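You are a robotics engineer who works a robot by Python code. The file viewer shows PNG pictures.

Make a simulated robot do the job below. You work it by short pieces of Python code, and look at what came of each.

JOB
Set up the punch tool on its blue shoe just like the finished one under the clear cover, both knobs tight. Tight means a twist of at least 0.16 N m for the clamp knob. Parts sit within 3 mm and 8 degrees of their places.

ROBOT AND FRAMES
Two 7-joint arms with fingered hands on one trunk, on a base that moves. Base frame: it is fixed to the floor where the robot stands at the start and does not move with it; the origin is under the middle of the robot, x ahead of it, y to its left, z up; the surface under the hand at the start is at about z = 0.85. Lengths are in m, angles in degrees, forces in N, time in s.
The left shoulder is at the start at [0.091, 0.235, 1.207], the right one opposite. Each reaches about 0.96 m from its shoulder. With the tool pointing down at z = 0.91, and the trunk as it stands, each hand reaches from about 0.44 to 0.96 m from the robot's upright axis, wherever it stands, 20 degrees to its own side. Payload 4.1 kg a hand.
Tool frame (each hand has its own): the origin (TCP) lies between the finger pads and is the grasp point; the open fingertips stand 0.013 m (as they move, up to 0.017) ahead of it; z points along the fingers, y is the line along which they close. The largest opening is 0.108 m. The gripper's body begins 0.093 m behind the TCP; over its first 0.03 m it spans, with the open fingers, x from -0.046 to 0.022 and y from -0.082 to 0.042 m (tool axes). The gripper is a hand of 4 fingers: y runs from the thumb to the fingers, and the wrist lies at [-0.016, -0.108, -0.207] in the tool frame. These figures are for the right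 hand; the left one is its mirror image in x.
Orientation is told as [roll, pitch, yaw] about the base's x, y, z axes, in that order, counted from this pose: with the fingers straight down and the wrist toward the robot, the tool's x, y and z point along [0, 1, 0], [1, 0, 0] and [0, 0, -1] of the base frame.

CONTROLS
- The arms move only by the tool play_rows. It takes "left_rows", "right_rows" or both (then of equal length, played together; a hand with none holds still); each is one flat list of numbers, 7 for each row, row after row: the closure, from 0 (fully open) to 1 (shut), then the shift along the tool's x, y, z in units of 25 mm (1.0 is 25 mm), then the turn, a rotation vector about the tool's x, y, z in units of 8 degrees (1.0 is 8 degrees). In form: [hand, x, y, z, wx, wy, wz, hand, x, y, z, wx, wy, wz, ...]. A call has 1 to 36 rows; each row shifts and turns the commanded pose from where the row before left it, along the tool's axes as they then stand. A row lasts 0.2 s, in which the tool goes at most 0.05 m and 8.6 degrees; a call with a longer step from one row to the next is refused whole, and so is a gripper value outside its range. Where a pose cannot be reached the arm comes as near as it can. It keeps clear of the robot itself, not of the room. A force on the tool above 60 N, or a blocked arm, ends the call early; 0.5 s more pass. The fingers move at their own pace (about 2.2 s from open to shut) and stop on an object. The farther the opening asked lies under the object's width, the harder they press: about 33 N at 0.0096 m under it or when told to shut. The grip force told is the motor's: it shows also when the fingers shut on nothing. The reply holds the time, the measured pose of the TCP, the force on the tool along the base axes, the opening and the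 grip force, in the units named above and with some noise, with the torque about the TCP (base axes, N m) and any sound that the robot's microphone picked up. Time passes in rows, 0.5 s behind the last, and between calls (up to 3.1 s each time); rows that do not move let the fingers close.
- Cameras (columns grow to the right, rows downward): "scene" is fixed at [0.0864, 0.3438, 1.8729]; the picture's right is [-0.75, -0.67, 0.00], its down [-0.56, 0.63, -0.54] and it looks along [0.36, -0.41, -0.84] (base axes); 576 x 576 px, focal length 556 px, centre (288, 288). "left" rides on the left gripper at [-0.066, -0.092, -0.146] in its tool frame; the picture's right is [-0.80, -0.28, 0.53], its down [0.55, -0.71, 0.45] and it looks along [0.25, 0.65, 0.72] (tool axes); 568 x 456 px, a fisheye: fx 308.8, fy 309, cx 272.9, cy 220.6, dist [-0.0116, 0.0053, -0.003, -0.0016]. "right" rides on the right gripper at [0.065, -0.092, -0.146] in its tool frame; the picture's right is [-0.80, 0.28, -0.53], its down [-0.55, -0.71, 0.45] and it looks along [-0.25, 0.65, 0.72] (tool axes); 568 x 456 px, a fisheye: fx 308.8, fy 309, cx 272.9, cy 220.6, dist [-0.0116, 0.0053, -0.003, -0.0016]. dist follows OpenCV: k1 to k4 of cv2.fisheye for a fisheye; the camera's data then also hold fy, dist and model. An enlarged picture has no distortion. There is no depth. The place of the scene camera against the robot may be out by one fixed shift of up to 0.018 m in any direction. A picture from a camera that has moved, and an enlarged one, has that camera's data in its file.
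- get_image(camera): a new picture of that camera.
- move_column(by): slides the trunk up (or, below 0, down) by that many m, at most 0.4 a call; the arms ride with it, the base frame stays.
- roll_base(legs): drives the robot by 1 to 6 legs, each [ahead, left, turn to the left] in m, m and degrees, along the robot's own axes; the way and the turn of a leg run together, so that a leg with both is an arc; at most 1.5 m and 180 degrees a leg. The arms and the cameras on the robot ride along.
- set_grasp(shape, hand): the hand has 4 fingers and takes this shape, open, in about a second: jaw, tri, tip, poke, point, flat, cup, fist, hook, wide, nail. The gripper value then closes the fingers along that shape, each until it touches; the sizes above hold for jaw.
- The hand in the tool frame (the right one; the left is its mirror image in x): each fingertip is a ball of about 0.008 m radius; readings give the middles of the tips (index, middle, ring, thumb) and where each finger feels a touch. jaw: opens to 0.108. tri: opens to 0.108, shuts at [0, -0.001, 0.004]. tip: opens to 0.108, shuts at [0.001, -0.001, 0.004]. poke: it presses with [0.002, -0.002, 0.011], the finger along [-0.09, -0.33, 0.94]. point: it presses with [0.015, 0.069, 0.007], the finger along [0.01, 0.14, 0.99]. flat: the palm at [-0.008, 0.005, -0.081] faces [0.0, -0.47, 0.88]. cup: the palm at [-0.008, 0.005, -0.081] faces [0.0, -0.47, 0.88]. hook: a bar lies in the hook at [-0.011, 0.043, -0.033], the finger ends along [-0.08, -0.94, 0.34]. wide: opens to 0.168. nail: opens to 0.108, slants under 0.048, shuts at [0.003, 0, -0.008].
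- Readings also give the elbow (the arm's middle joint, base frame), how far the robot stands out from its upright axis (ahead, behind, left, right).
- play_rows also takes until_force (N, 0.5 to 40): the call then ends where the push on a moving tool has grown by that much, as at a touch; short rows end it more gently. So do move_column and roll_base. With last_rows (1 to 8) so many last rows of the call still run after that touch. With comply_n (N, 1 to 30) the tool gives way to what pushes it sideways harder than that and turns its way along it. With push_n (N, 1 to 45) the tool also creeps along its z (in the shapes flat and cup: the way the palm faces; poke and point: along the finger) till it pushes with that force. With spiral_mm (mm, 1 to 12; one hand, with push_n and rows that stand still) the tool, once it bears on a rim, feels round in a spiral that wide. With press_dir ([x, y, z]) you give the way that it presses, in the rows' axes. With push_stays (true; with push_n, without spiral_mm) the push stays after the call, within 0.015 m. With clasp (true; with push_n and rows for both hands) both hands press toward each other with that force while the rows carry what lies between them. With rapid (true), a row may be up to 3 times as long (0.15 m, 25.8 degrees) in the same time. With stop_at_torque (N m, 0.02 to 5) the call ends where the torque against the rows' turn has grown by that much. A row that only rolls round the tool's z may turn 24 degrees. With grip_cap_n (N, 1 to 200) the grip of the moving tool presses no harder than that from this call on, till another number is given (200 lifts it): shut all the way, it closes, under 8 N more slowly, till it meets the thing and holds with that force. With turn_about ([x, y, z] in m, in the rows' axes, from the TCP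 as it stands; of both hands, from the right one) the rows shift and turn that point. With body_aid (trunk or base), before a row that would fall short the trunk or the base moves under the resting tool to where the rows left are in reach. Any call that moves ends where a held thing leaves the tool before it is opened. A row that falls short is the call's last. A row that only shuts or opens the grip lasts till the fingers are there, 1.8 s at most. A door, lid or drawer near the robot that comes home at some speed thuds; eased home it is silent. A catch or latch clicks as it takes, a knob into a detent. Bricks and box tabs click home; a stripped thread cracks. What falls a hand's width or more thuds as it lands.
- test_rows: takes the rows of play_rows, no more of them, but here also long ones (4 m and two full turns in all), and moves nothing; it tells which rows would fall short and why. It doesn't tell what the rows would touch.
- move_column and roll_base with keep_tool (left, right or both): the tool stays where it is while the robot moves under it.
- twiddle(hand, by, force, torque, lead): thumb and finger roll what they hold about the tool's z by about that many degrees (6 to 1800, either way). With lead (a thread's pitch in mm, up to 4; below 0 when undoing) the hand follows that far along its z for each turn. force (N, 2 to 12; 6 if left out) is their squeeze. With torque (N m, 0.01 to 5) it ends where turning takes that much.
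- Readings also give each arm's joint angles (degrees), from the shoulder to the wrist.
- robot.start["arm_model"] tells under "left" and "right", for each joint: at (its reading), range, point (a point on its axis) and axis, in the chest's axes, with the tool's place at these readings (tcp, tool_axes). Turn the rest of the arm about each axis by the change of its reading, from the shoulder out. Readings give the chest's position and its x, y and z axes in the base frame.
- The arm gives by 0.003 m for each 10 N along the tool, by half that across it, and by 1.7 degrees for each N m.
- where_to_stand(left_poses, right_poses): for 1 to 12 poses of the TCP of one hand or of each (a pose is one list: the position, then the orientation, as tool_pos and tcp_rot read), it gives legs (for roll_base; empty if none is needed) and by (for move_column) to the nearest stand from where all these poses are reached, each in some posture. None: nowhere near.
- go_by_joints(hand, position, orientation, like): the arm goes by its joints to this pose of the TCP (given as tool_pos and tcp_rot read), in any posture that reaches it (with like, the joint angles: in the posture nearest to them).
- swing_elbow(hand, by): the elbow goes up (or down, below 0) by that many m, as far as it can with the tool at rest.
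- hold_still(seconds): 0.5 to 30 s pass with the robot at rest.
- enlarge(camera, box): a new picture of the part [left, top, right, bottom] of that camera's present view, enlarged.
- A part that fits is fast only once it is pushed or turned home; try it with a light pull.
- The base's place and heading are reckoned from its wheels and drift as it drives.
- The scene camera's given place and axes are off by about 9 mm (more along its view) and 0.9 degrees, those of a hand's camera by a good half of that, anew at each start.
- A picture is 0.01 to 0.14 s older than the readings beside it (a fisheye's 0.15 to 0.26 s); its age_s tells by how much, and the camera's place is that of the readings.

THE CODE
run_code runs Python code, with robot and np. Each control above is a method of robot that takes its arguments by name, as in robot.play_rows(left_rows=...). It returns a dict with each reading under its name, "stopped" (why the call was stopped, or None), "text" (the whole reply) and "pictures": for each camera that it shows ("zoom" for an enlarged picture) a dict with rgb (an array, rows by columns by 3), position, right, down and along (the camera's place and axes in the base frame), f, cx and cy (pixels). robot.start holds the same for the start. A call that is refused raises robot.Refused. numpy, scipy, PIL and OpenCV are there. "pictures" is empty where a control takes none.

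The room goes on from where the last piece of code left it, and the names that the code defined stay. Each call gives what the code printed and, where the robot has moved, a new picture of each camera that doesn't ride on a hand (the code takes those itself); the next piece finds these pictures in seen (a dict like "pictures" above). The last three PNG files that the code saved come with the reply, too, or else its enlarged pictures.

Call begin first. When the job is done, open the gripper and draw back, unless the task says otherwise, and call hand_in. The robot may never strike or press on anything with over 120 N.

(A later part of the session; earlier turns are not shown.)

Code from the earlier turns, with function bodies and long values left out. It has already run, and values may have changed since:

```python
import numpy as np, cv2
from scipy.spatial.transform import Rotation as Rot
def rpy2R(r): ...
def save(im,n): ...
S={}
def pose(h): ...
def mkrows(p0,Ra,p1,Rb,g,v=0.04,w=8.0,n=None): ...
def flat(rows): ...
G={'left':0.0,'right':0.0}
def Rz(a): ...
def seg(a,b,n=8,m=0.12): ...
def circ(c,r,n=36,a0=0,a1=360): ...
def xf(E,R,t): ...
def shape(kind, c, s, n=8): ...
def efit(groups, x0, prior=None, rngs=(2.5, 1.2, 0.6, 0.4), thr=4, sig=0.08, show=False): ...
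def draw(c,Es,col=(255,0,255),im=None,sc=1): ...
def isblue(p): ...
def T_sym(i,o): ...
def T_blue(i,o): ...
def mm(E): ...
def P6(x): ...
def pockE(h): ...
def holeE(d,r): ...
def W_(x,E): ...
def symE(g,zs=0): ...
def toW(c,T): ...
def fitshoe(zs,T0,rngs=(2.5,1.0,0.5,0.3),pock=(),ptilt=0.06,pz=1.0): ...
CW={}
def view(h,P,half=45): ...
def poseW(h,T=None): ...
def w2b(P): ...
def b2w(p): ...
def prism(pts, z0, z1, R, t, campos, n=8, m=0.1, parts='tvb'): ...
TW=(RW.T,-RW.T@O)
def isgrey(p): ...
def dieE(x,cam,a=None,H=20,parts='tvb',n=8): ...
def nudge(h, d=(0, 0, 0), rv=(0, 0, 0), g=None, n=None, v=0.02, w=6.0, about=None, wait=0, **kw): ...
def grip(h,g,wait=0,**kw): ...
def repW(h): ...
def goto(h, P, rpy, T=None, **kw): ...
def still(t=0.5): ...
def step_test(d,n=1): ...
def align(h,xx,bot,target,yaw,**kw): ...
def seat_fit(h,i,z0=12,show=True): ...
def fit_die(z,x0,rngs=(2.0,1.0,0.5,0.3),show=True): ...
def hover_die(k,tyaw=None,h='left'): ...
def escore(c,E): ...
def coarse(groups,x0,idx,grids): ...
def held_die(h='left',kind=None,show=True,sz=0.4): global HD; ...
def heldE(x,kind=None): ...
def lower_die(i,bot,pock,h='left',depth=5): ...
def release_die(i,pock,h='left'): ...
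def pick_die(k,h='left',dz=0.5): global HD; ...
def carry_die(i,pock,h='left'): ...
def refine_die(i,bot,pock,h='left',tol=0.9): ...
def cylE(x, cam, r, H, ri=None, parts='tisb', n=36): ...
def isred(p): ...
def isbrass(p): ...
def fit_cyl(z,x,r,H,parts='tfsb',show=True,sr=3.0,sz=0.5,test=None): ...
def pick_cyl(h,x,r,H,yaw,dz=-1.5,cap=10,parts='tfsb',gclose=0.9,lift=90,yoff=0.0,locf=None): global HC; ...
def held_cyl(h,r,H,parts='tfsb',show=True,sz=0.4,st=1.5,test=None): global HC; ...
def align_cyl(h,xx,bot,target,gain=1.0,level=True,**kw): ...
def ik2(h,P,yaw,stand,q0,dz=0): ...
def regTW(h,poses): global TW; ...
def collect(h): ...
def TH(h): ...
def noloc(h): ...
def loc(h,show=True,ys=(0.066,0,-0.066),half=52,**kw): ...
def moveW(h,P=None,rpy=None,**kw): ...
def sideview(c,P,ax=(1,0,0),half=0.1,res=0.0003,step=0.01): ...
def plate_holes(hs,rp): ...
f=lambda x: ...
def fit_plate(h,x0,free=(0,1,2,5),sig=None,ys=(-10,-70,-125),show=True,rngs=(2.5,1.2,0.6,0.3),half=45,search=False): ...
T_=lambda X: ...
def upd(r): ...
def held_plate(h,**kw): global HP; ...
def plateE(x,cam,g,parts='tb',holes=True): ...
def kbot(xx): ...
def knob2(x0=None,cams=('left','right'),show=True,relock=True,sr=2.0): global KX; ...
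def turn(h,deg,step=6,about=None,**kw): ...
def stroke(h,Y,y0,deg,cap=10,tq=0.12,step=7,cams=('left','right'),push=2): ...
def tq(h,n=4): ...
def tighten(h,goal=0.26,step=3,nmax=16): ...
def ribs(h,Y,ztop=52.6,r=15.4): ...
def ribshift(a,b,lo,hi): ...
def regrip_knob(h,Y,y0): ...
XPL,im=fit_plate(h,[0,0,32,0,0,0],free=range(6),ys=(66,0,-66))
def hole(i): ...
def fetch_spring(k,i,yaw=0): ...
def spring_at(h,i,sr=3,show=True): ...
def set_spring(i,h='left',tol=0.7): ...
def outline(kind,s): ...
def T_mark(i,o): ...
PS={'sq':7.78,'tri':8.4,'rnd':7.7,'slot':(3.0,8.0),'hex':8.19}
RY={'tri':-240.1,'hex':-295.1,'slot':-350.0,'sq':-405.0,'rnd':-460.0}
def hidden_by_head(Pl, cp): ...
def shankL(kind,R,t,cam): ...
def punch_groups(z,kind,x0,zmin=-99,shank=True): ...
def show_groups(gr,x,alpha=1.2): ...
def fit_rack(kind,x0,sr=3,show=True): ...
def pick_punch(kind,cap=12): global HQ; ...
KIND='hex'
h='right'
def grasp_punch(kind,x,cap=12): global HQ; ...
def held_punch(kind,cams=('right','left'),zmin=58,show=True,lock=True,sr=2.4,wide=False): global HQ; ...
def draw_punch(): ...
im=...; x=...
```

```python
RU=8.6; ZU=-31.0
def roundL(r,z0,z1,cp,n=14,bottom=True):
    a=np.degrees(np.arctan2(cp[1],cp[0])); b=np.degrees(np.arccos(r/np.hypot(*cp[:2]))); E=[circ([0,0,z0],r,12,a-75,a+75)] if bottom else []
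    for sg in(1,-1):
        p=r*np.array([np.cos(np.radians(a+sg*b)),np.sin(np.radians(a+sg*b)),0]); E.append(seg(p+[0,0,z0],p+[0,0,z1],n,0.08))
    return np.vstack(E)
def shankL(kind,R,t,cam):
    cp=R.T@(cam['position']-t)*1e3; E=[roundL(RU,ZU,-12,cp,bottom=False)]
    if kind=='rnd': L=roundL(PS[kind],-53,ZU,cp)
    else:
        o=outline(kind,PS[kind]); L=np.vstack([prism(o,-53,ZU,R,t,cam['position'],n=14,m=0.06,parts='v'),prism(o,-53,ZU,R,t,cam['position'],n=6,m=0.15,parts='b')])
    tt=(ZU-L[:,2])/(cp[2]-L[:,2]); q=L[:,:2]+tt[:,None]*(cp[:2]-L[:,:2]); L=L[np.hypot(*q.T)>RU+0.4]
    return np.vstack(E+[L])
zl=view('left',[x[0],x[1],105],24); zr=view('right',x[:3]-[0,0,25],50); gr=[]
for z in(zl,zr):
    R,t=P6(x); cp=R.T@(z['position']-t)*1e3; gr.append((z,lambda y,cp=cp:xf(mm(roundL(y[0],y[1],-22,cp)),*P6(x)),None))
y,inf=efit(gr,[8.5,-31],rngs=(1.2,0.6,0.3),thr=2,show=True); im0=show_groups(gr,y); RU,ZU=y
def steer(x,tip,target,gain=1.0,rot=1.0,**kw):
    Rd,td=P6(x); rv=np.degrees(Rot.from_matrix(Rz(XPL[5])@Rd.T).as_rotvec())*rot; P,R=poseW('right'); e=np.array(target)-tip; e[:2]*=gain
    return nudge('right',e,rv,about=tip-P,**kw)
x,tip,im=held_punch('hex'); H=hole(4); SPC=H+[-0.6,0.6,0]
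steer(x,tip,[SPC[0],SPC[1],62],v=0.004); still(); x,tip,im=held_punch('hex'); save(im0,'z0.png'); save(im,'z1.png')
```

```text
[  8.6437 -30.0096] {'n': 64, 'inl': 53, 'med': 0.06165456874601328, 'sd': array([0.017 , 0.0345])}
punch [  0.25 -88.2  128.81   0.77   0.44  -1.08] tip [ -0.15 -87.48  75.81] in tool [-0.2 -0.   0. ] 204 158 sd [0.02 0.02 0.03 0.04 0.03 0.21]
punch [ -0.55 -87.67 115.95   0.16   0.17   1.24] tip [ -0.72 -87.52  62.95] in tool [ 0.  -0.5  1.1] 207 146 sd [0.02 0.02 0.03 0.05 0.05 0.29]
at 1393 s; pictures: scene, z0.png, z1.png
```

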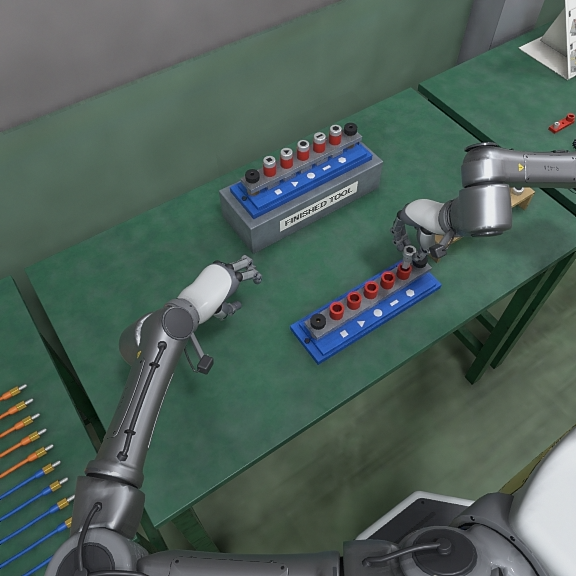

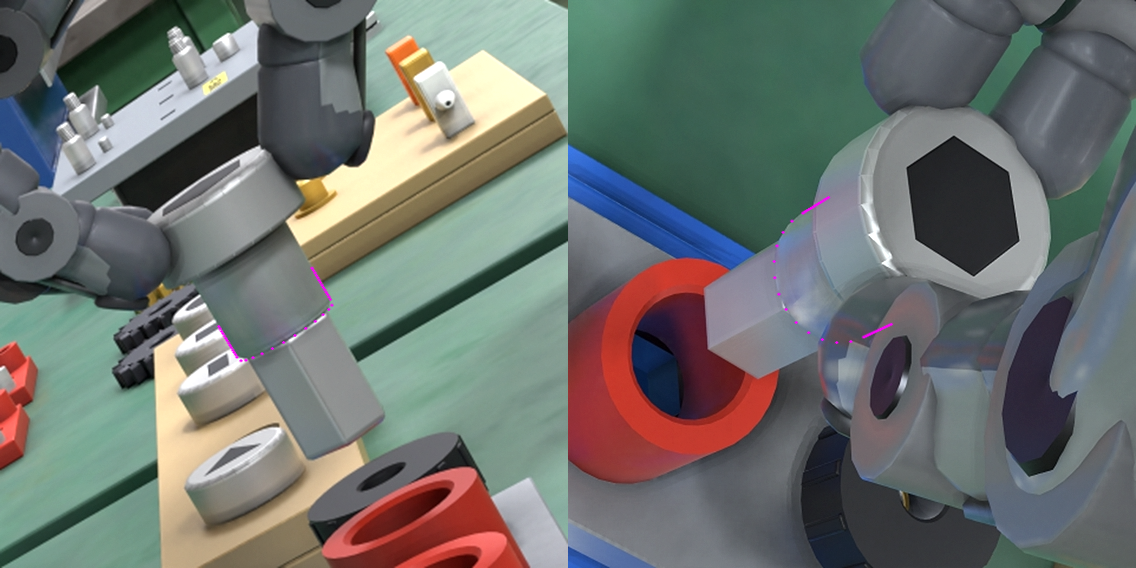

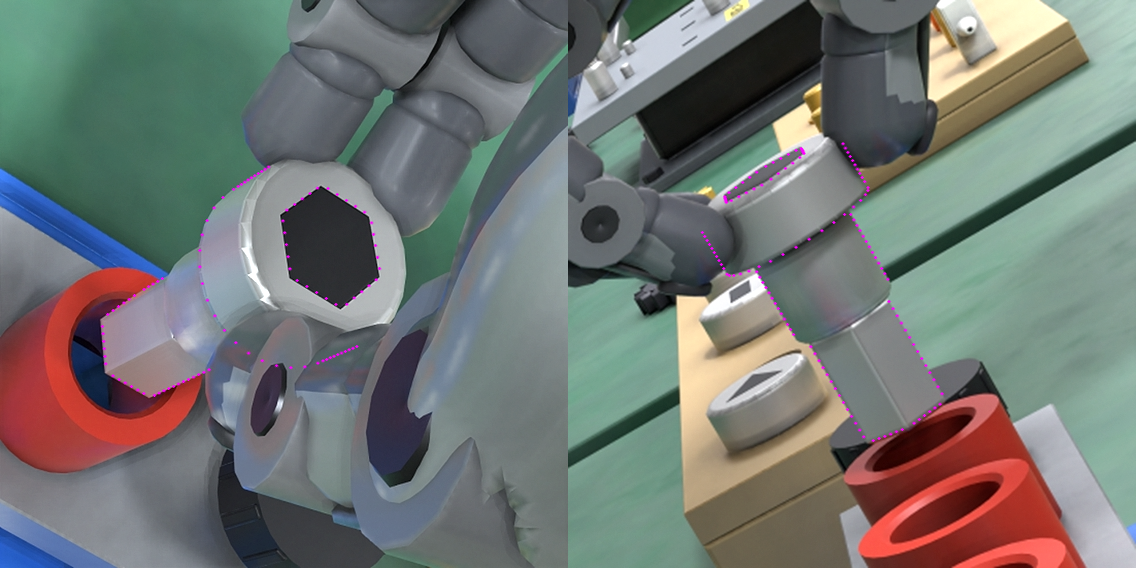

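```python
def held_punch(kind,zmin=58,show=True,sr=2.4,wide=False):
    global HQ
    for c in('right','left'): loc(c,show=False)
    P,R=poseW('right'); x0=np.r_[P+R@HQ[1],Rot.from_matrix(R@HQ[0]).as_euler('xyz',degrees=True)]
    z=view('right',x0[:3]-[0,0,12],58); gr=punch_groups(z,kind,x0,zmin); g=np.arange(-sr,sr+.1,0.4)
    x1,_=coarse(gr[:2],x0,(0,1),(g,g))
    x1,inf=efit(gr[:2],x1,prior=lambda x:np.r_[(x[2]-x0[2])/0.5,(x[3:5]-x0[3:5])/1.0,(x[5]-x0[5])/3],rngs=(0.8,0.5,0.3),thr=2)
    gr=[(a,(lambda x,f=f:f(x[:6])),t) for a,f,t in punch_groups(z,kind,x1,zmin)]; nm=len(gr)
    zc=(x1[2]+max(x1[2]-53,zmin))/2; d=np.linalg.norm(CW['left']['position']*1e3-x1[:3])
    zl=view('left',[x1[0],x1[1],zc],max(16,309*36/d))
    gr+=[(a,(lambda x,f=f:f(x[:6]+[x[6],0,x[7],0,0,0])),t) for a,f,t in punch_groups(zl,kind,x1,zmin)]
    a=np.arange(-4,4.1,0.5) if wide else np.arange(-1.5,1.6,0.5); x1=np.r_[x1,0,0]
    x2,_=coarse(gr[:nm],x1,(3,4),(a,a)); g=np.arange(-1.5,1.6,0.3); x2,_=coarse(gr[nm:],x2,(6,7),(g,g))
    x,inf=efit(gr,x2,prior=lambda x:np.r_[(x[2]-x0[2])/1.5,(x[3:5]-x2[3:5])/2.0,x[6:8]/0.12,(x[5]-x2[5])/2],rngs=(1.2,0.7,0.5,0.3),thr=2)
    im=show_groups(gr,x); off=x[6:]; x=x[:6].copy()
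    if kind!='rnd':
        y,_=efit(gr[:1],np.r_[x,0,0],prior=lambda y:np.r_[(y[2]-x[2])/0.3,(y[3:5]-x[3:5])/0.05,y[6:]],rngs=(0.5,0.3)); x[5]=y[5]
    else: x[5]=XPL[5]
    Rd,td=P6(x); tip=td*1e3+Rd@[0,0,-53]; HQ=(R.T@Rd,R.T@(td*1e3-P))
    if show: print('punch',np.round(x,2),'tip',np.round(tip,2),'in tool',np.round(HQ[1],1),inf['n'],inf['inl'],'camoff',np.round(off,2))
    return x,tip,im
x,tip,im=held_punch('hex')
steer(x,tip,[SPC[0],SPC[1],50],gain=0.7,v=0.002,until_force=2.5); still(); repW(h); x,tip,im0=held_punch('hex')
if tip[2]<54:
    steer(x,tip,[H[0],H[1],36],gain=0.7,rot=0.7,v=0.002,until_force=2.5); still(); repW(h); x,tip,im=held_punch('hex')
save(im0,'z0.png'); save(im,'z1.png')
```

```text
punch [ -0.82 -87.5  115.98   0.18   0.13   1.39] tip [ -0.94 -87.34  62.98] in tool [ 0.2 -0.7  1. ] 211 185 camoff [0.26 0.22]
right t 1395.0 W [ -1.2 -85.9 102.5] [-1.14 -0.24 -0.34] F [-0.3  0.  -0.8] T [-0.   -0.02  0.01] w 0.0223 g 11.9 stop: None
punch [ -1.73 -86.95 102.38  -0.49   0.88   0.09] tip [ -2.54 -87.41  49.39] in tool [-0.8  0.1  0.9] 168 139 camoff [0.28 0.16]
right t 1397.4 W [ -0.1 -88.1  89.8] [-0.65 -1.04 -0.58] F [ 0.   0.6 -1.5] T [0.01 0.   0.03] w 0.0218 g 12.2 stop: None
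punch [  0.26 -87.82  89.19   0.26  -0.38   0.42] tip [  0.61 -87.58  36.19] in tool [-0.3  0.8 -1.4] 139 126 camoff [0.19 0.11]
at 1397 s; pictures: scene, z0.png, z1.png
```

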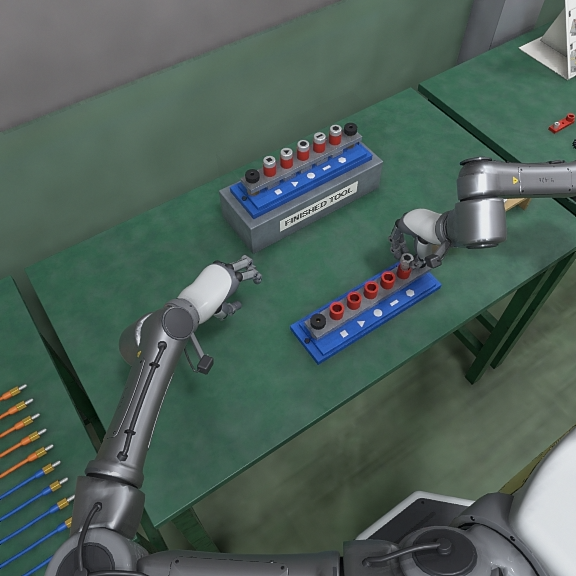

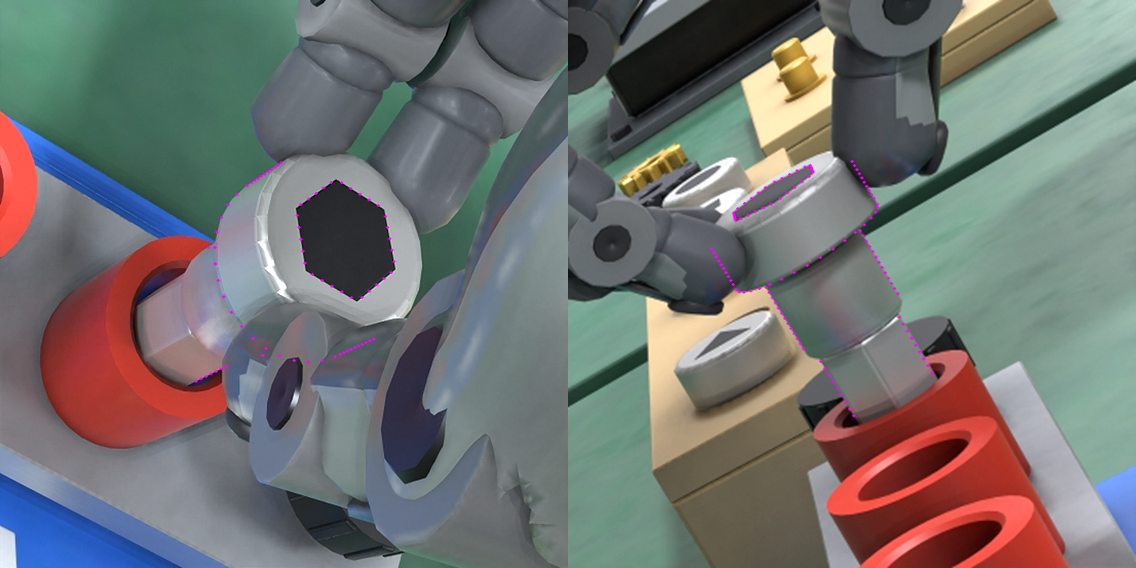

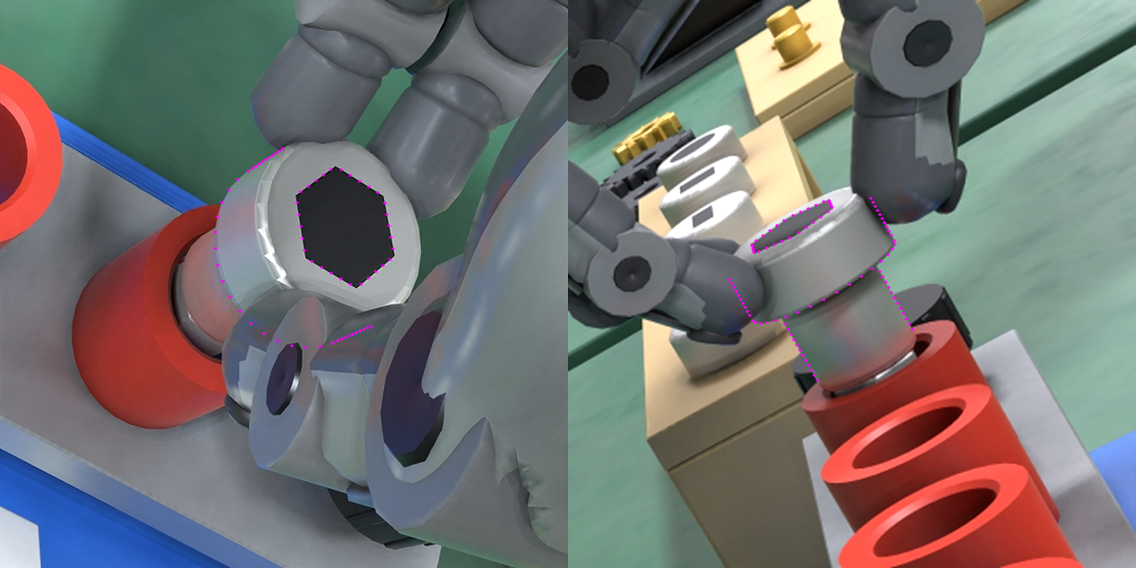

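```python
print(H)
steer(x,tip,[H[0],H[1],35],gain=0.6,rot=0.5); still(); x,tip,im=held_punch('hex')
r=steer(x,tip,[H[0],H[1],26],gain=0.4,rot=0,v=0.001,until_force=2.5); still(); repW(h); x,tip,im=held_punch('hex'); save(im,'z1.png')
```

```text
[ -0.3989 -88.1719  32.3368]
punch [ -0.66 -88.63  86.97   0.25  -0.3    0.43] tip [ -0.39 -88.4   33.97] in tool [-0.1  0.8 -0.9] 138 128 camoff [0.21 0.12]
right t 1401.3 W [ -1.4 -88.   80.2] [-0.89 -0.84 -0.88] F [ 0.2  0.7 -1.7] T [ 0.02 -0.    0.02] w 0.0223 g 12.3 stop: None
punch [ -1.1  -90.02  79.95   1.65  -0.82  -0.36] tip [ -0.34 -88.5   26.97] in tool [-1.9 -0.1 -0.1] 129 112 camoff [0.3  0.15]
at 1401 s; pictures: scene, z1.png
```

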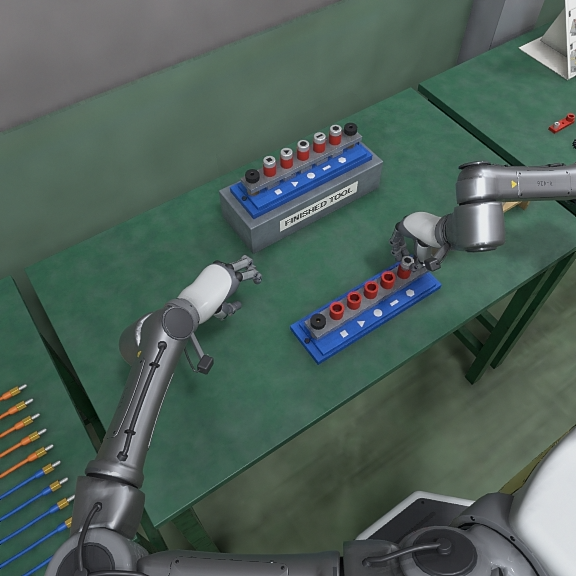

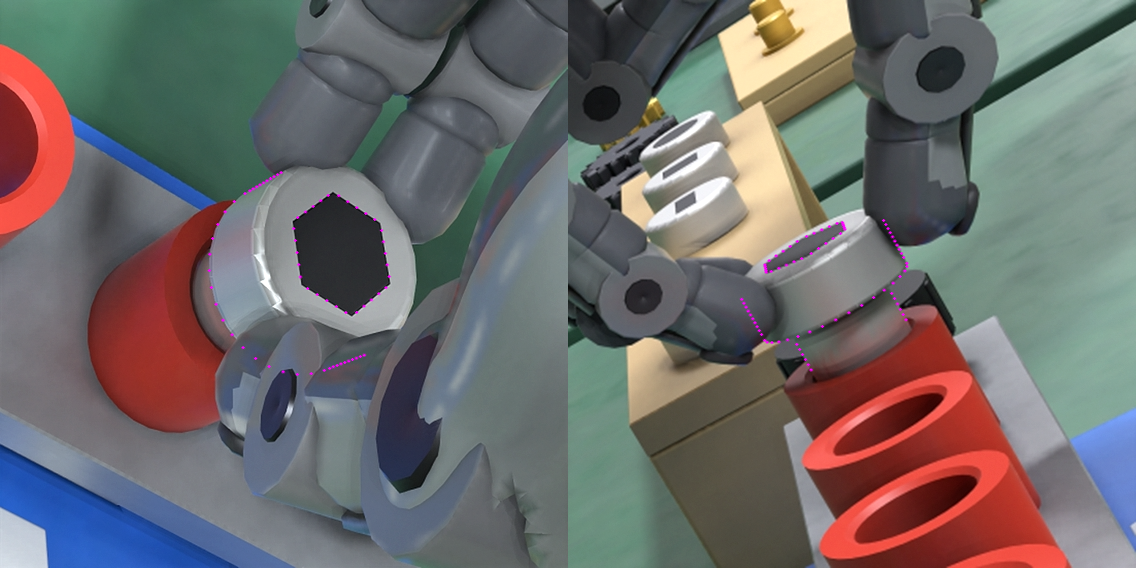

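```python
def seated(kind,i,show=True):
    for c in('right','left'): loc(c,show=False)
    H=hole(i); x0=np.array([H[0],H[1],69,0,0,0.]); z=view('right',x0[:3]-[0,0,8],50); gr=punch_groups(z,kind,x0,shank=False); g=np.arange(-2,2.1,0.4)
    d=np.linalg.norm(CW['left']['position']*1e3-x0[:3]); gr2=punch_groups(view('left',x0[:3]-[0,0,10],max(16,309*30/d)),kind,x0,shank=False)
    x1,_=coarse(gr+gr2,x0,(0,1,2),(g,g,np.arange(-1,6.1,0.5)))
    x,inf=efit(gr+gr2,x1,prior=lambda x:np.r_[x[3:5]/0.7,x[5]/3],rngs=(0.8,0.5,0.3),thr=2)
    if show: print('seated',kind,'off',np.round(x[:2]-H[:2],2),'top',round(x[2],2),'angles',np.round(x[3:],2),inf['n'],inf['inl'])
    return x,show_groups(gr+gr2,x)
def finish_punch(kind,i,x):
    h='right'; H=hole(i)
    r=nudge(h,[(H[0]-x[0])*0.6,(H[1]-x[1])*0.6,-(x[2]-69)-2],v=0.001,until_force=3.5); still(); repW(h); x,tip,im0=held_punch(kind)
    if x[2]>71.5: return False,im0
    for g in(0.8,0.74,0.68,0.6): grip(h,g)
    nudge(h,[0,0,15],v=0.005); nudge(h,[0,0,35]); still(); x,im=seated(kind,i); return True,im
ok,im=finish_punch('hex',4,x); save(im,'z1.png'); print(ok)
```

```text
STOPPED stopped in row 14 (right hand): the force on the tool changed by as much as was asked; the commanded pose now lies on the row's line, as far along as the tool got
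right t 1405.5 W [  0.7 -87.6  69. ] [-0.96 -0.84 -0.83] F [-0.3 -0.5  1. ] T [0.   0.   0.02] w 0.0225 g 12.0 stop: None
punch [  0.13 -88.05  69.42  -0.2   -0.26  -0.04] tip [  0.36 -88.23  16.42] in tool [-1.  -0.4 -0.1] 113 97 camoff [0.18 0.06]
seated hex off [0.55 0.02] top 69.49 angles [-0.27 -0.29  0.54] 133 121
True
at 1411 s; pictures: scene, z1.png
```

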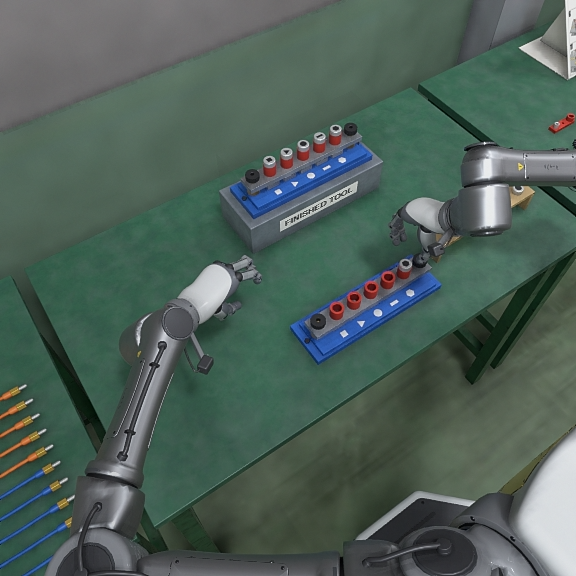

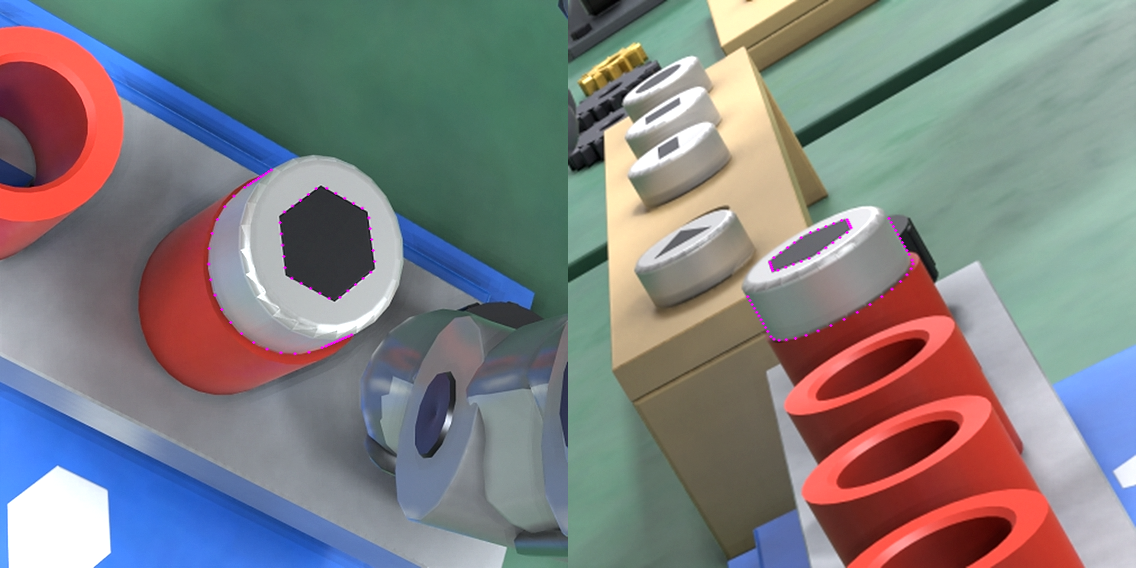

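```python
def pick_punch(kind):
    h='right'; grip(h,0.62); x=np.array([29.9,RY[kind],47,0,0,0.])
    moveW(h,[x[0],x[1],125],[0,0,0]); moveW(h,[x[0],x[1],78],[0,0,0]); still(); noloc(h); x,im=fit_rack(kind,x,4)
    goto(h,x[:3]+[0,0,8],[0,0,0],v=0.005,until_force=3)
    return grasp_punch(kind,x)
def bring_punch(kind,i):
    h='right'; H=hole(i); moveW(h,[H[0],H[1],135],[0,0,0],v=0.02); still(); repW(h)
    x,tip,im=held_punch(kind,wide=True); e,_=spring_at('left',i); 
    steer(x,tip,[H[0],H[1],63],v=0.004); still(); x,tip,im=held_punch(kind)
    for it in range(4):
        if np.abs(tip[:2]-H[:2]).max()<0.9 and np.abs(x[3:5]).max()<1.0: break
        steer(x,tip,[H[0],H[1],(tip[2]+62)/2],gain=0.6,rot=0.7); still(); x,tip,im=held_punch(kind)
    return x,tip,im
def feed_punch(kind,i,x,tip):
    h='right'; H=hole(i)
    steer(x,tip,[H[0],H[1],50],gain=0.5,rot=0.5,v=0.002,until_force=2.5); still(); repW(h); x,tip,im=held_punch(kind)
    if tip[2]>54: return False,x,tip,im
    steer(x,tip,[H[0],H[1],37],gain=0.6,rot=0.7,v=0.002,until_force=2.5); still(); repW(h); x,tip,im=held_punch(kind)
    for it in range(4):
        if np.abs(tip[:2]-H[:2]).max()<0.6 and abs(x[5])<1.0: break
        steer(x,tip,[H[0],H[1],(tip[2]+35.5)/2],gain=0.6,rot=0.6); still(); x,tip,im=held_punch(kind)
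    steer(x,tip,[H[0],H[1],26],gain=0.3,rot=0,v=0.001,until_force=2.5); still(); repW(h); x,tip,im=held_punch(kind)
    return tip[2]<29.5,x,tip,im
KIND='slot'; im=pick_punch(KIND); save(im,'z0.png')
t_=S.get('right_touch')
if t_ and sum(v is not None for v in t_)==3 and S['right_gripper_force']>10 and draw_punch():
    x,tip,im=bring_punch(KIND,3); save(im,'z1.png')
```

```text
in rack [  28.14 -349.54   47.11   -0.16   -0.16   -0.23] 70 55
err [ 2.8  1.6 -0.3]
err [-0.3 -0.7 -2.7]
err [0.3 3.  1.8]
err [ 2.5 -3.8 -0. ]
err [ 0.6 -0.8  2.1]
0.0264 None
STOPPED stopped in row 9 (right hand): the force on the tool changed by as much as was asked; the commanded pose now lies on the row's line, as far along as the tool got
right t 1427.0 W [  28.1 -348.8   46.7] [ 0.3  -0.5  -0.35] F [0.4 0.4 2.9] T [ 0.03 -0.07 -0.01] w 0.0268 g 0.0 stop: None
[[0.01, 0.0217, 0.013], None, None, None]
in rack [  28.53 -350.06   45.64   -0.11   -0.18   -0.16] 65 59
before [-1.2  0.4  1. ]
in rack [  28.82 -349.55   45.19    0.06   -0.19    0.03] 61 57
right t 1429.5 W [  28.5 -348.5   46.5] [ 0.4   0.   -0.35] F [-0.5 -0.1  4.2] T [0.01 0.11 0.04] w 0.017 g 12.2 stop: None
[[0.006, 0.0118, 0.0046], [-0.0072, 0.0113, 0.004], None, [0.0006, -0.0151, 0.0063]]
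head in tool [-1.0517  0.2895  1.324 ]
right t 1430.5 W [  30.  -349.    50.3] [ 0.4  -0.1  -0.35] F [-0.9 -0.1 -0.4] T [0.01 0.04 0.03] w 0.0171 g 8.3 stop: None
right t 1434.2 W [  27.  -348.2   97.4] [ 0.4  -0.1  -0.35] F [-0.5  0.3  0.8] T [-0.03  0.02  0.03] w 0.0172 g 12.2 stop: None
[[0.0074, 0.0099, 0.0051], [-0.0075, 0.0128, 0.0033], None, [-0.0021, -0.013, 0.003]]
right t 1440.5 W [ -1.2 -42.  133.8] [-0.2   0.1   0.05] F [ 0.5  0.3 -1.6] T [-0.04  0.01  0.01] w 0.0178 g 12.0 stop: None
punch [ -0.68 -43.43 132.66   1.42   0.36   2.49] tip [ -1.07 -42.13  79.68] in tool [-1.9 -0.7  0.5] 192 177 camoff [0.22 0.16]
spring 3 off [ 0.19 -1.64] z 57.02
punch [  0.72 -45.19 115.8    0.    -0.26  -0.1 ] tip [  0.96 -45.18  62.8 ] in tool [-1.1 -0.4  0.5] 208 187 camoff [0.27 0.16]
punch [  0.79 -44.97 116.01   0.17   0.34   0.74] tip [  0.47 -44.82  63.01] in tool [-0.8 -0.4  0.3] 209 183 camoff [0.32 0.09]
at 1444 s; pictures: scene, z0.png, z1.png
```

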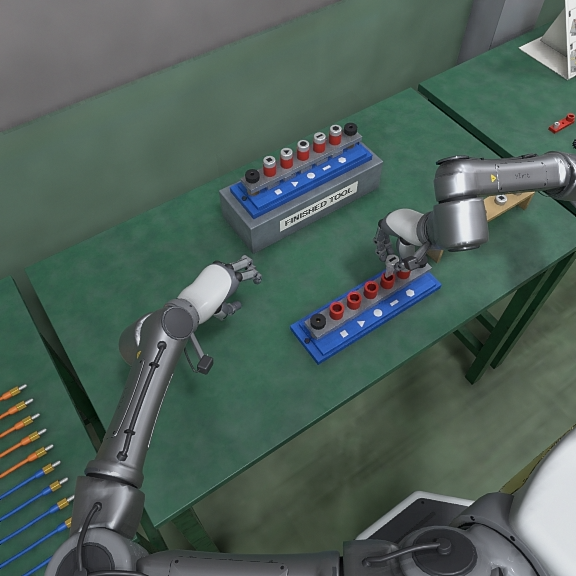

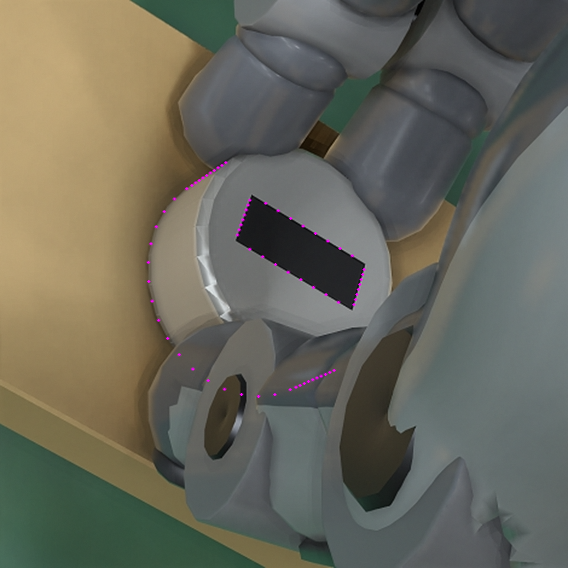

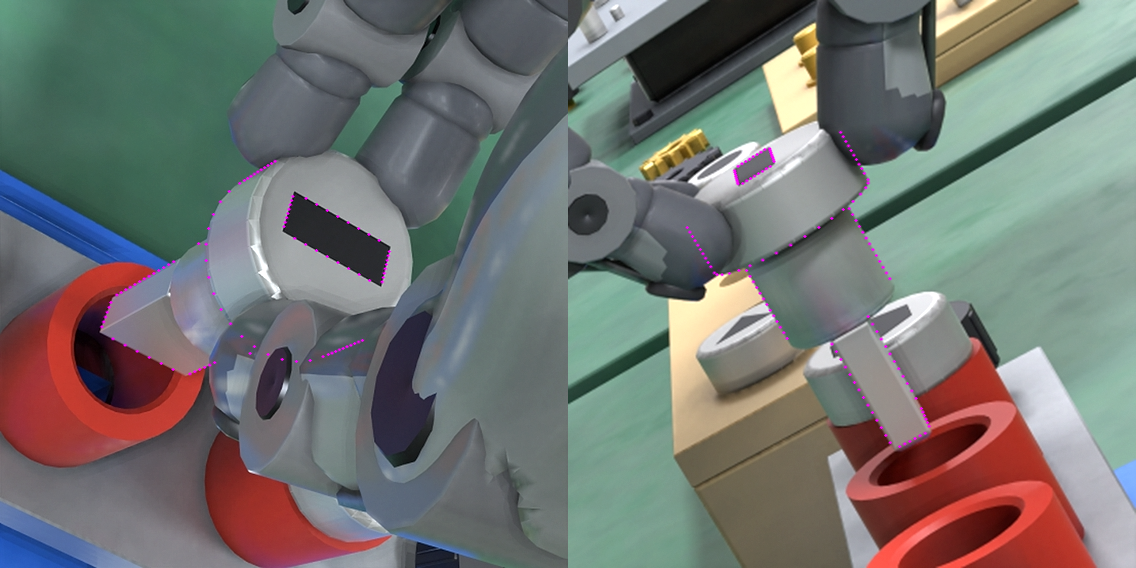

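```python
ok,x,tip,im=feed_punch(KIND,3,x,tip); save(im,'z0.png'); print(ok)
if ok: ok,im=finish_punch(KIND,3,x); save(im,'z1.png'); print(ok)
```

```text
right t 1446.1 W [ -0.2 -41.5 103.2] [-1.43 -0.53 -2.76] F [-0.4 -0.1 -0.8] T [-0.01  0.02  0.  ] w 0.0179 g 12.1 stop: None
punch [ -0.68 -43.33 102.37   0.08   0.3    0.27] tip [ -0.96 -43.26  49.37] in tool [-1.8  0.4  0.6] 161 155 camoff [0.37 0.13]
right t 1448.5 W [ -2.4 -44.2  90. ] [-1.51 -0.53 -2.68] F [ 0.3  0.7 -0.7] T [-0.01 -0.01  0.01] w 0.0178 g 12.0 stop: None
punch [ -1.58 -44.04  89.87  -0.03  -0.     0.57] tip [ -1.58 -44.07  36.87] in tool [ 0.1  0.5 -0.2] 139 119 camoff [0.35 0.24]
punch [ -1.01 -44.66  88.9   -0.62  -0.52  -0.84] tip [ -0.53 -45.24  35.91] in tool [-1.6 -1.6 -0.7] 140 120 camoff [0.32 0.18]
punch [ -0.2  -43.98  89.5   -0.41  -0.02  -0.31] tip [ -0.19 -44.36  36.5 ] in tool [-1.4 -0.9 -1.1] 133 119 camoff [0.21 0.18]
right t 1454.2 W [  2.4 -42.   78.3] [-1.57 -0.43 -2.8 ] F [ 0.  -0.2 -1. ] T [ 0.04 -0.03 -0.02] w 0.0176 g 11.9 stop: None
punch [  0.66 -44.47  78.63   0.01   0.33   0.57] tip [  0.35 -44.47  25.63] in tool [-2.3 -1.4  0.9] 125 116 camoff [0.18 0.15]
True
STOPPED stopped in row 12 (right hand): the force on the tool changed by as much as was asked; the commanded pose now lies on the row's line, as far along as the tool got
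right t 1457.6 W [  0.1 -42.3  70.1] [-1.66 -0.43 -2.61] F [ 0.7 -0.6 -0.7] T [-0.01  0.03  0.  ] w 0.0179 g 11.9 stop: None
punch [ -0.55 -44.13  69.4   -0.41  -0.21   0.51] tip [ -0.35 -44.5   16.41] in tool [-1.8 -1.6 -0.8] 115 103 camoff [0.17 0.21]
seated slot off [ 0.32 -0.14] top 69.57 angles [-0.29  0.79  0.7 ] 137 110
True
at 1463 s; pictures: scene, z0.png, z1.png
```

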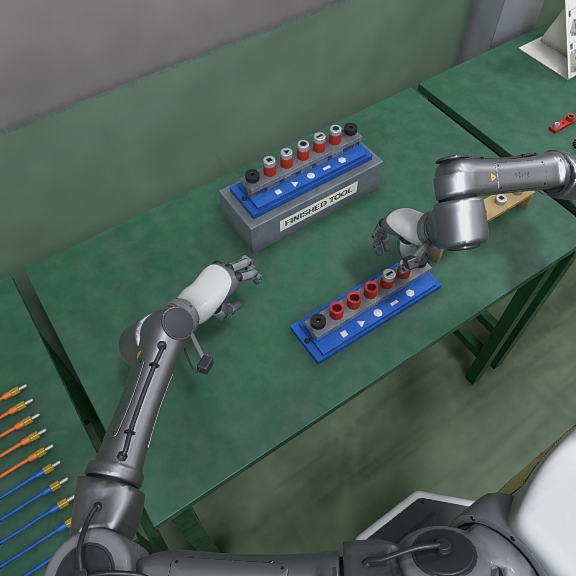

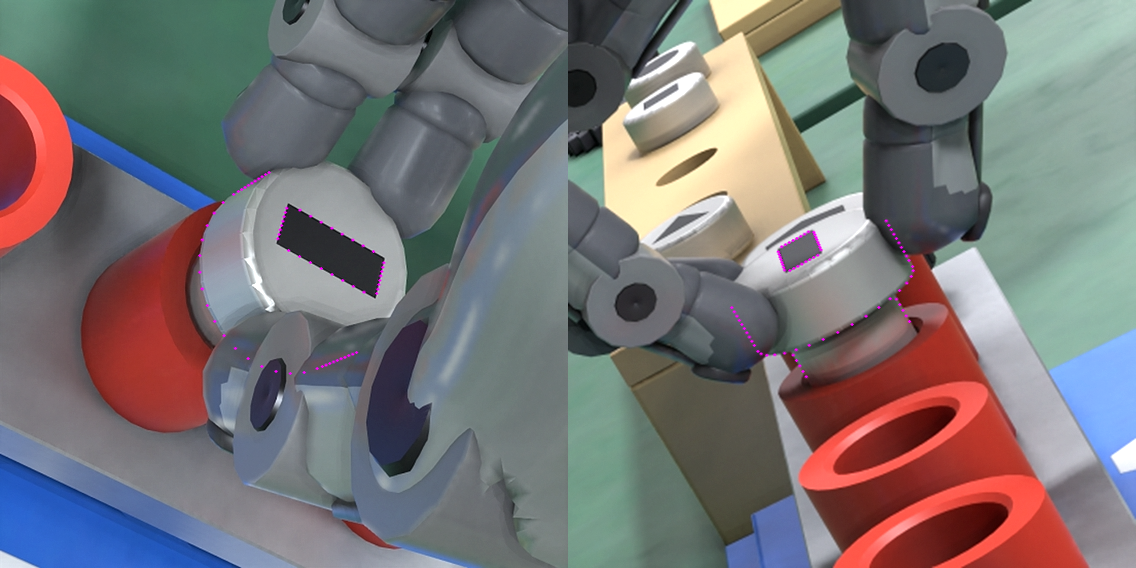

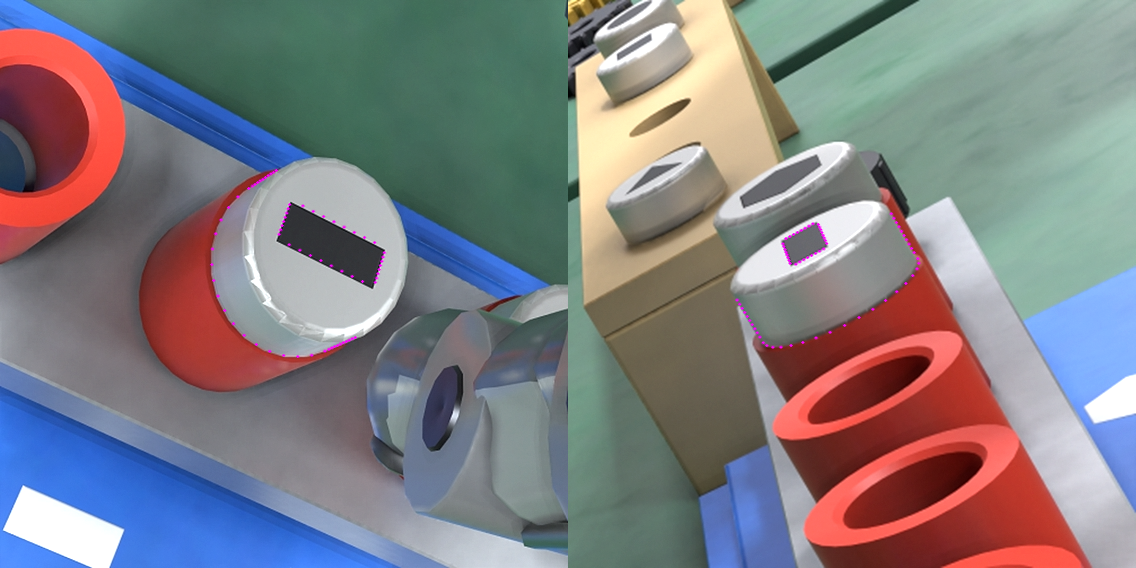

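```python
def held_ok():
    t_=S.get('right_touch'); return bool(t_) and sum(v is not None for v in t_)==3 and S['right_gripper_force']>9 and max(abs(v[1]) for v in t_ if v)<0.018
KIND='rnd'; im=pick_punch(KIND); save(im,'z0.png')
if held_ok() and draw_punch():
    x,tip,im=bring_punch(KIND,2); save(im,'z1.png')
```

```text
Traceback (most recent call last):
  File "code117", line 4, in <module>
    KIND='rnd'; im=pick_punch(KIND); save(im,'z0.png')
                   ~~~~~~~~~~^^^^^^
  File "code115", line 4, in pick_punch
    moveW(h,[x[0],x[1],125],[0,0,0]); moveW(h,[x[0],x[1],78],[0,0,0]); still(); noloc(h); x,im=fit_rack(kind,x,4)
                                      ~~~~~^^^^^^^^^^^^^^^^^^^^^^^^^^
RuntimeError: right hand would fall short: row 1 (row 1: joint 7 at its end (1 is at the shoulder); short by 0.012 m and 1.0 degrees; another posture of the arm reaches the last pose; with body_aid the robot looks for a place from which the rows are in reach)
right fingertips at the last pose, as now bent (base frame): [[0.328, -0.675, 0.95], [0.324, -0.693, 0.95], [0.284, -0.703, 1.014], [0.271, -0.674, 0.951]]
at 1467 s; pictures: scene
```

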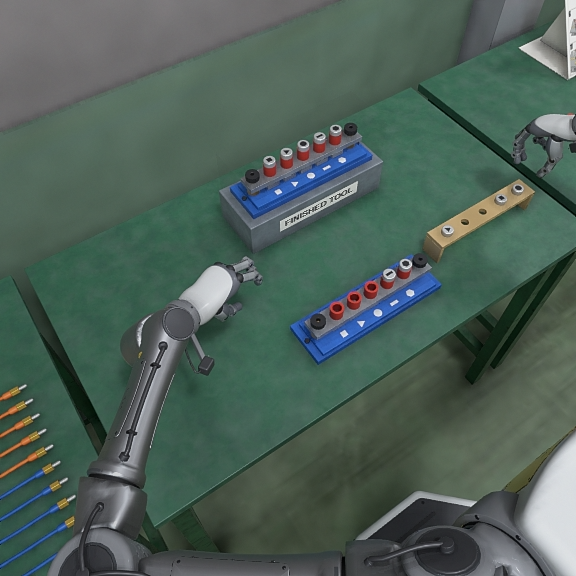

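```python
print(S['right_joint angles'],S['right_elbow']); repW('right')
for Y,yaw in((-460,-8),(-460,-12),(-460,-16),(-405,0),(-405,-5)):
    p0,Ra=pose('right'); Rb=TW[0].T@rpy2R([0,0,yaw]); p1=w2b([30,Y,120]); p2=w2b([30,Y,45])
    rows=mkrows(p0,Ra,p1,Rb,0.62,0.035,7)+mkrows(p1,Rb,p2,Rb,0.62,0.01,7)
    print(Y,yaw,robot.test_rows(right_rows=flat(rows))['text'].split('\n')[0][:160])
```

```text
[23.6, 93.7, -25.8, 89.6, -90.0, 50.0, -172.0] [-0.1494, -0.6452, 1.2312]
right t 1467.0 W [  27.  -456.7  123.4] [ 0.02  0.16 -0.92] F [ 0.4 -0.2  0.9] T [-0.02  0.04 -0.02] w 0.0404 g 0.1 stop: None
-460 -8 every row is in reach
-460 -12 every row is in reach
-460 -16 every row is in reach
-405 0 every row is in reach
-405 -5 every row is in reach
at 1467 s; pictures: scene
```

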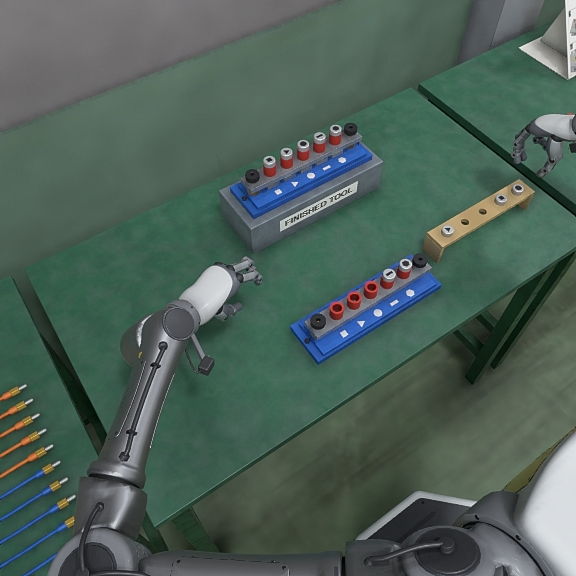

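```python
def pick_punch(kind,yaw=0):
    h='right'; grip(h,0.62); x=np.array([29.9,RY[kind],47,0,0,0.])
    moveW(h,[x[0],x[1],125],[0,0,yaw]); moveW(h,[x[0],x[1],78],[0,0,yaw]); still(); noloc(h); x,im=fit_rack(kind,x,4)
    goto(h,x[:3]+[0,0,8],[0,0,yaw],v=0.005,until_force=3)
    return grasp_punch(kind,x)
def bring_punch(kind,i,yaw=0):
    h='right'; H=hole(i); moveW(h,[H[0],H[1],137],[0,0,yaw],v=0.02); still(); repW(h)
    x,tip,im=held_punch(kind,wide=True)
    steer(x,tip,[H[0],H[1],63],v=0.004); still(); x,tip,im=held_punch(kind)
    for it in range(4):
        if np.abs(tip[:2]-H[:2]).max()<0.9 and np.abs(x[3:5]).max()<1.0: break
        steer(x,tip,[H[0],H[1],(tip[2]+62)/2],gain=0.6,rot=0.7); still(); x,tip,im=held_punch(kind)
    return x,tip,im
KIND='rnd'; im=pick_punch(KIND,-10); save(im,'z0.png')
if held_ok() and draw_punch():
    x,tip,im=bring_punch(KIND,2,-10); save(im,'z1.png')
```

```text
in rack [  28.72 -459.43   46.35   -0.41   -0.39   -0.28] 66 50
err [ 2.5 -4.2 -3.4]
err [ 0.6 -3.  -1.3]
err [ 0.5  1.3 -0.7]
err [-1.8 -0.5  0.9]
err [-1.   0.   0.5]
0.0267 None
STOPPED stopped in row 10 (right hand): the force on the tool changed by as much as was asked; the commanded pose now lies on the row's line, as far along as the tool got
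right t 1481.3 W [  29.6 -460.1   46.3] [ -0.2   -0.1  -10.45] F [ 0.4 -0.6  3.1] T [ 0.02 -0.07  0.01] w 0.0278 g 0.0 stop: None
[[0.0127, 0.0219, 0.0122], [-0.0132, 0.0189, 0.0133], None, [0.0029, -0.0255, 0.0137]]
in rack [  29.32 -459.57   46.81   -0.24   -0.22    0.28] 65 57
before [ 0.3 -0.5  0.2]
in rack [  28.63 -459.67   46.42   -0.3    -0.02   -0.18] 64 55
right t 1483.6 W [  29.3 -460.    46.8] [ -0.1   -0.1  -10.25] F [0.5 0.1 4. ] T [0.07 0.01 0.01] w 0.0172 g 11.9 stop: None
[[0.0072, 0.0132, 0.0072], [-0.0076, 0.0105, 0.0038], None, [-0.0001, -0.014, 0.0038]]
head in tool [ 0.2442 -0.6802  0.4033]
right t 1484.5 W [  29.5 -460.    48.2] [ -0.2    0.   -10.25] F [ 0.8  1.6 -1.1] T [0.02 0.03 0.  ] w 0.017 g 8.7 stop: None
right t 1488.2 W [  29.4 -460.4   97.6] [ -0.2   -0.1  -10.25] F [ 0.3 -0.3 -2.7] T [0.01 0.01 0.  ] w 0.0167 g 11.9 stop: None
[[0.0057, 0.0117, 0.0057], [-0.0074, 0.0119, 0.0038], None, [-0.0007, -0.013, 0.0036]]
right t 1496.1 W [ -0.1   1.9 136.1] [ 0.1  -0.1  -9.75] F [-0.  -0.7 -1.8] T [-0.    0.01 -0.01] w 0.0178 g 11.9 stop: None
punch [ -0.35   0.61 136.04   0.31   0.18  -0.02] tip [-0.52  0.89 83.04] in tool [-0.2 -0.9 -0.4] 206 187 camoff [0.33 0.22]
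punch [ -1.22  -1.19 114.99   0.1   -0.25  -0.02] tip [-0.99 -1.1  62.  ] in tool [0.4 0.3 1. ] 202 182 camoff [0.44 0.21]
punch [ -0.42  -1.19 115.87   0.07  -0.21  -0.02] tip [-0.22 -1.12 62.87] in tool [ 0.2 -1.   0.3] 202 184 camoff [0.32 0.13]
punch [ -1.22  -0.56 115.44  -0.4    0.02  -0.02] tip [-1.24 -0.94 62.44] in tool [-0.9 -0.4  0.5] 203 186 camoff [0.5  0.19]
at 1501 s; pictures: scene, z0.png, z1.png
```

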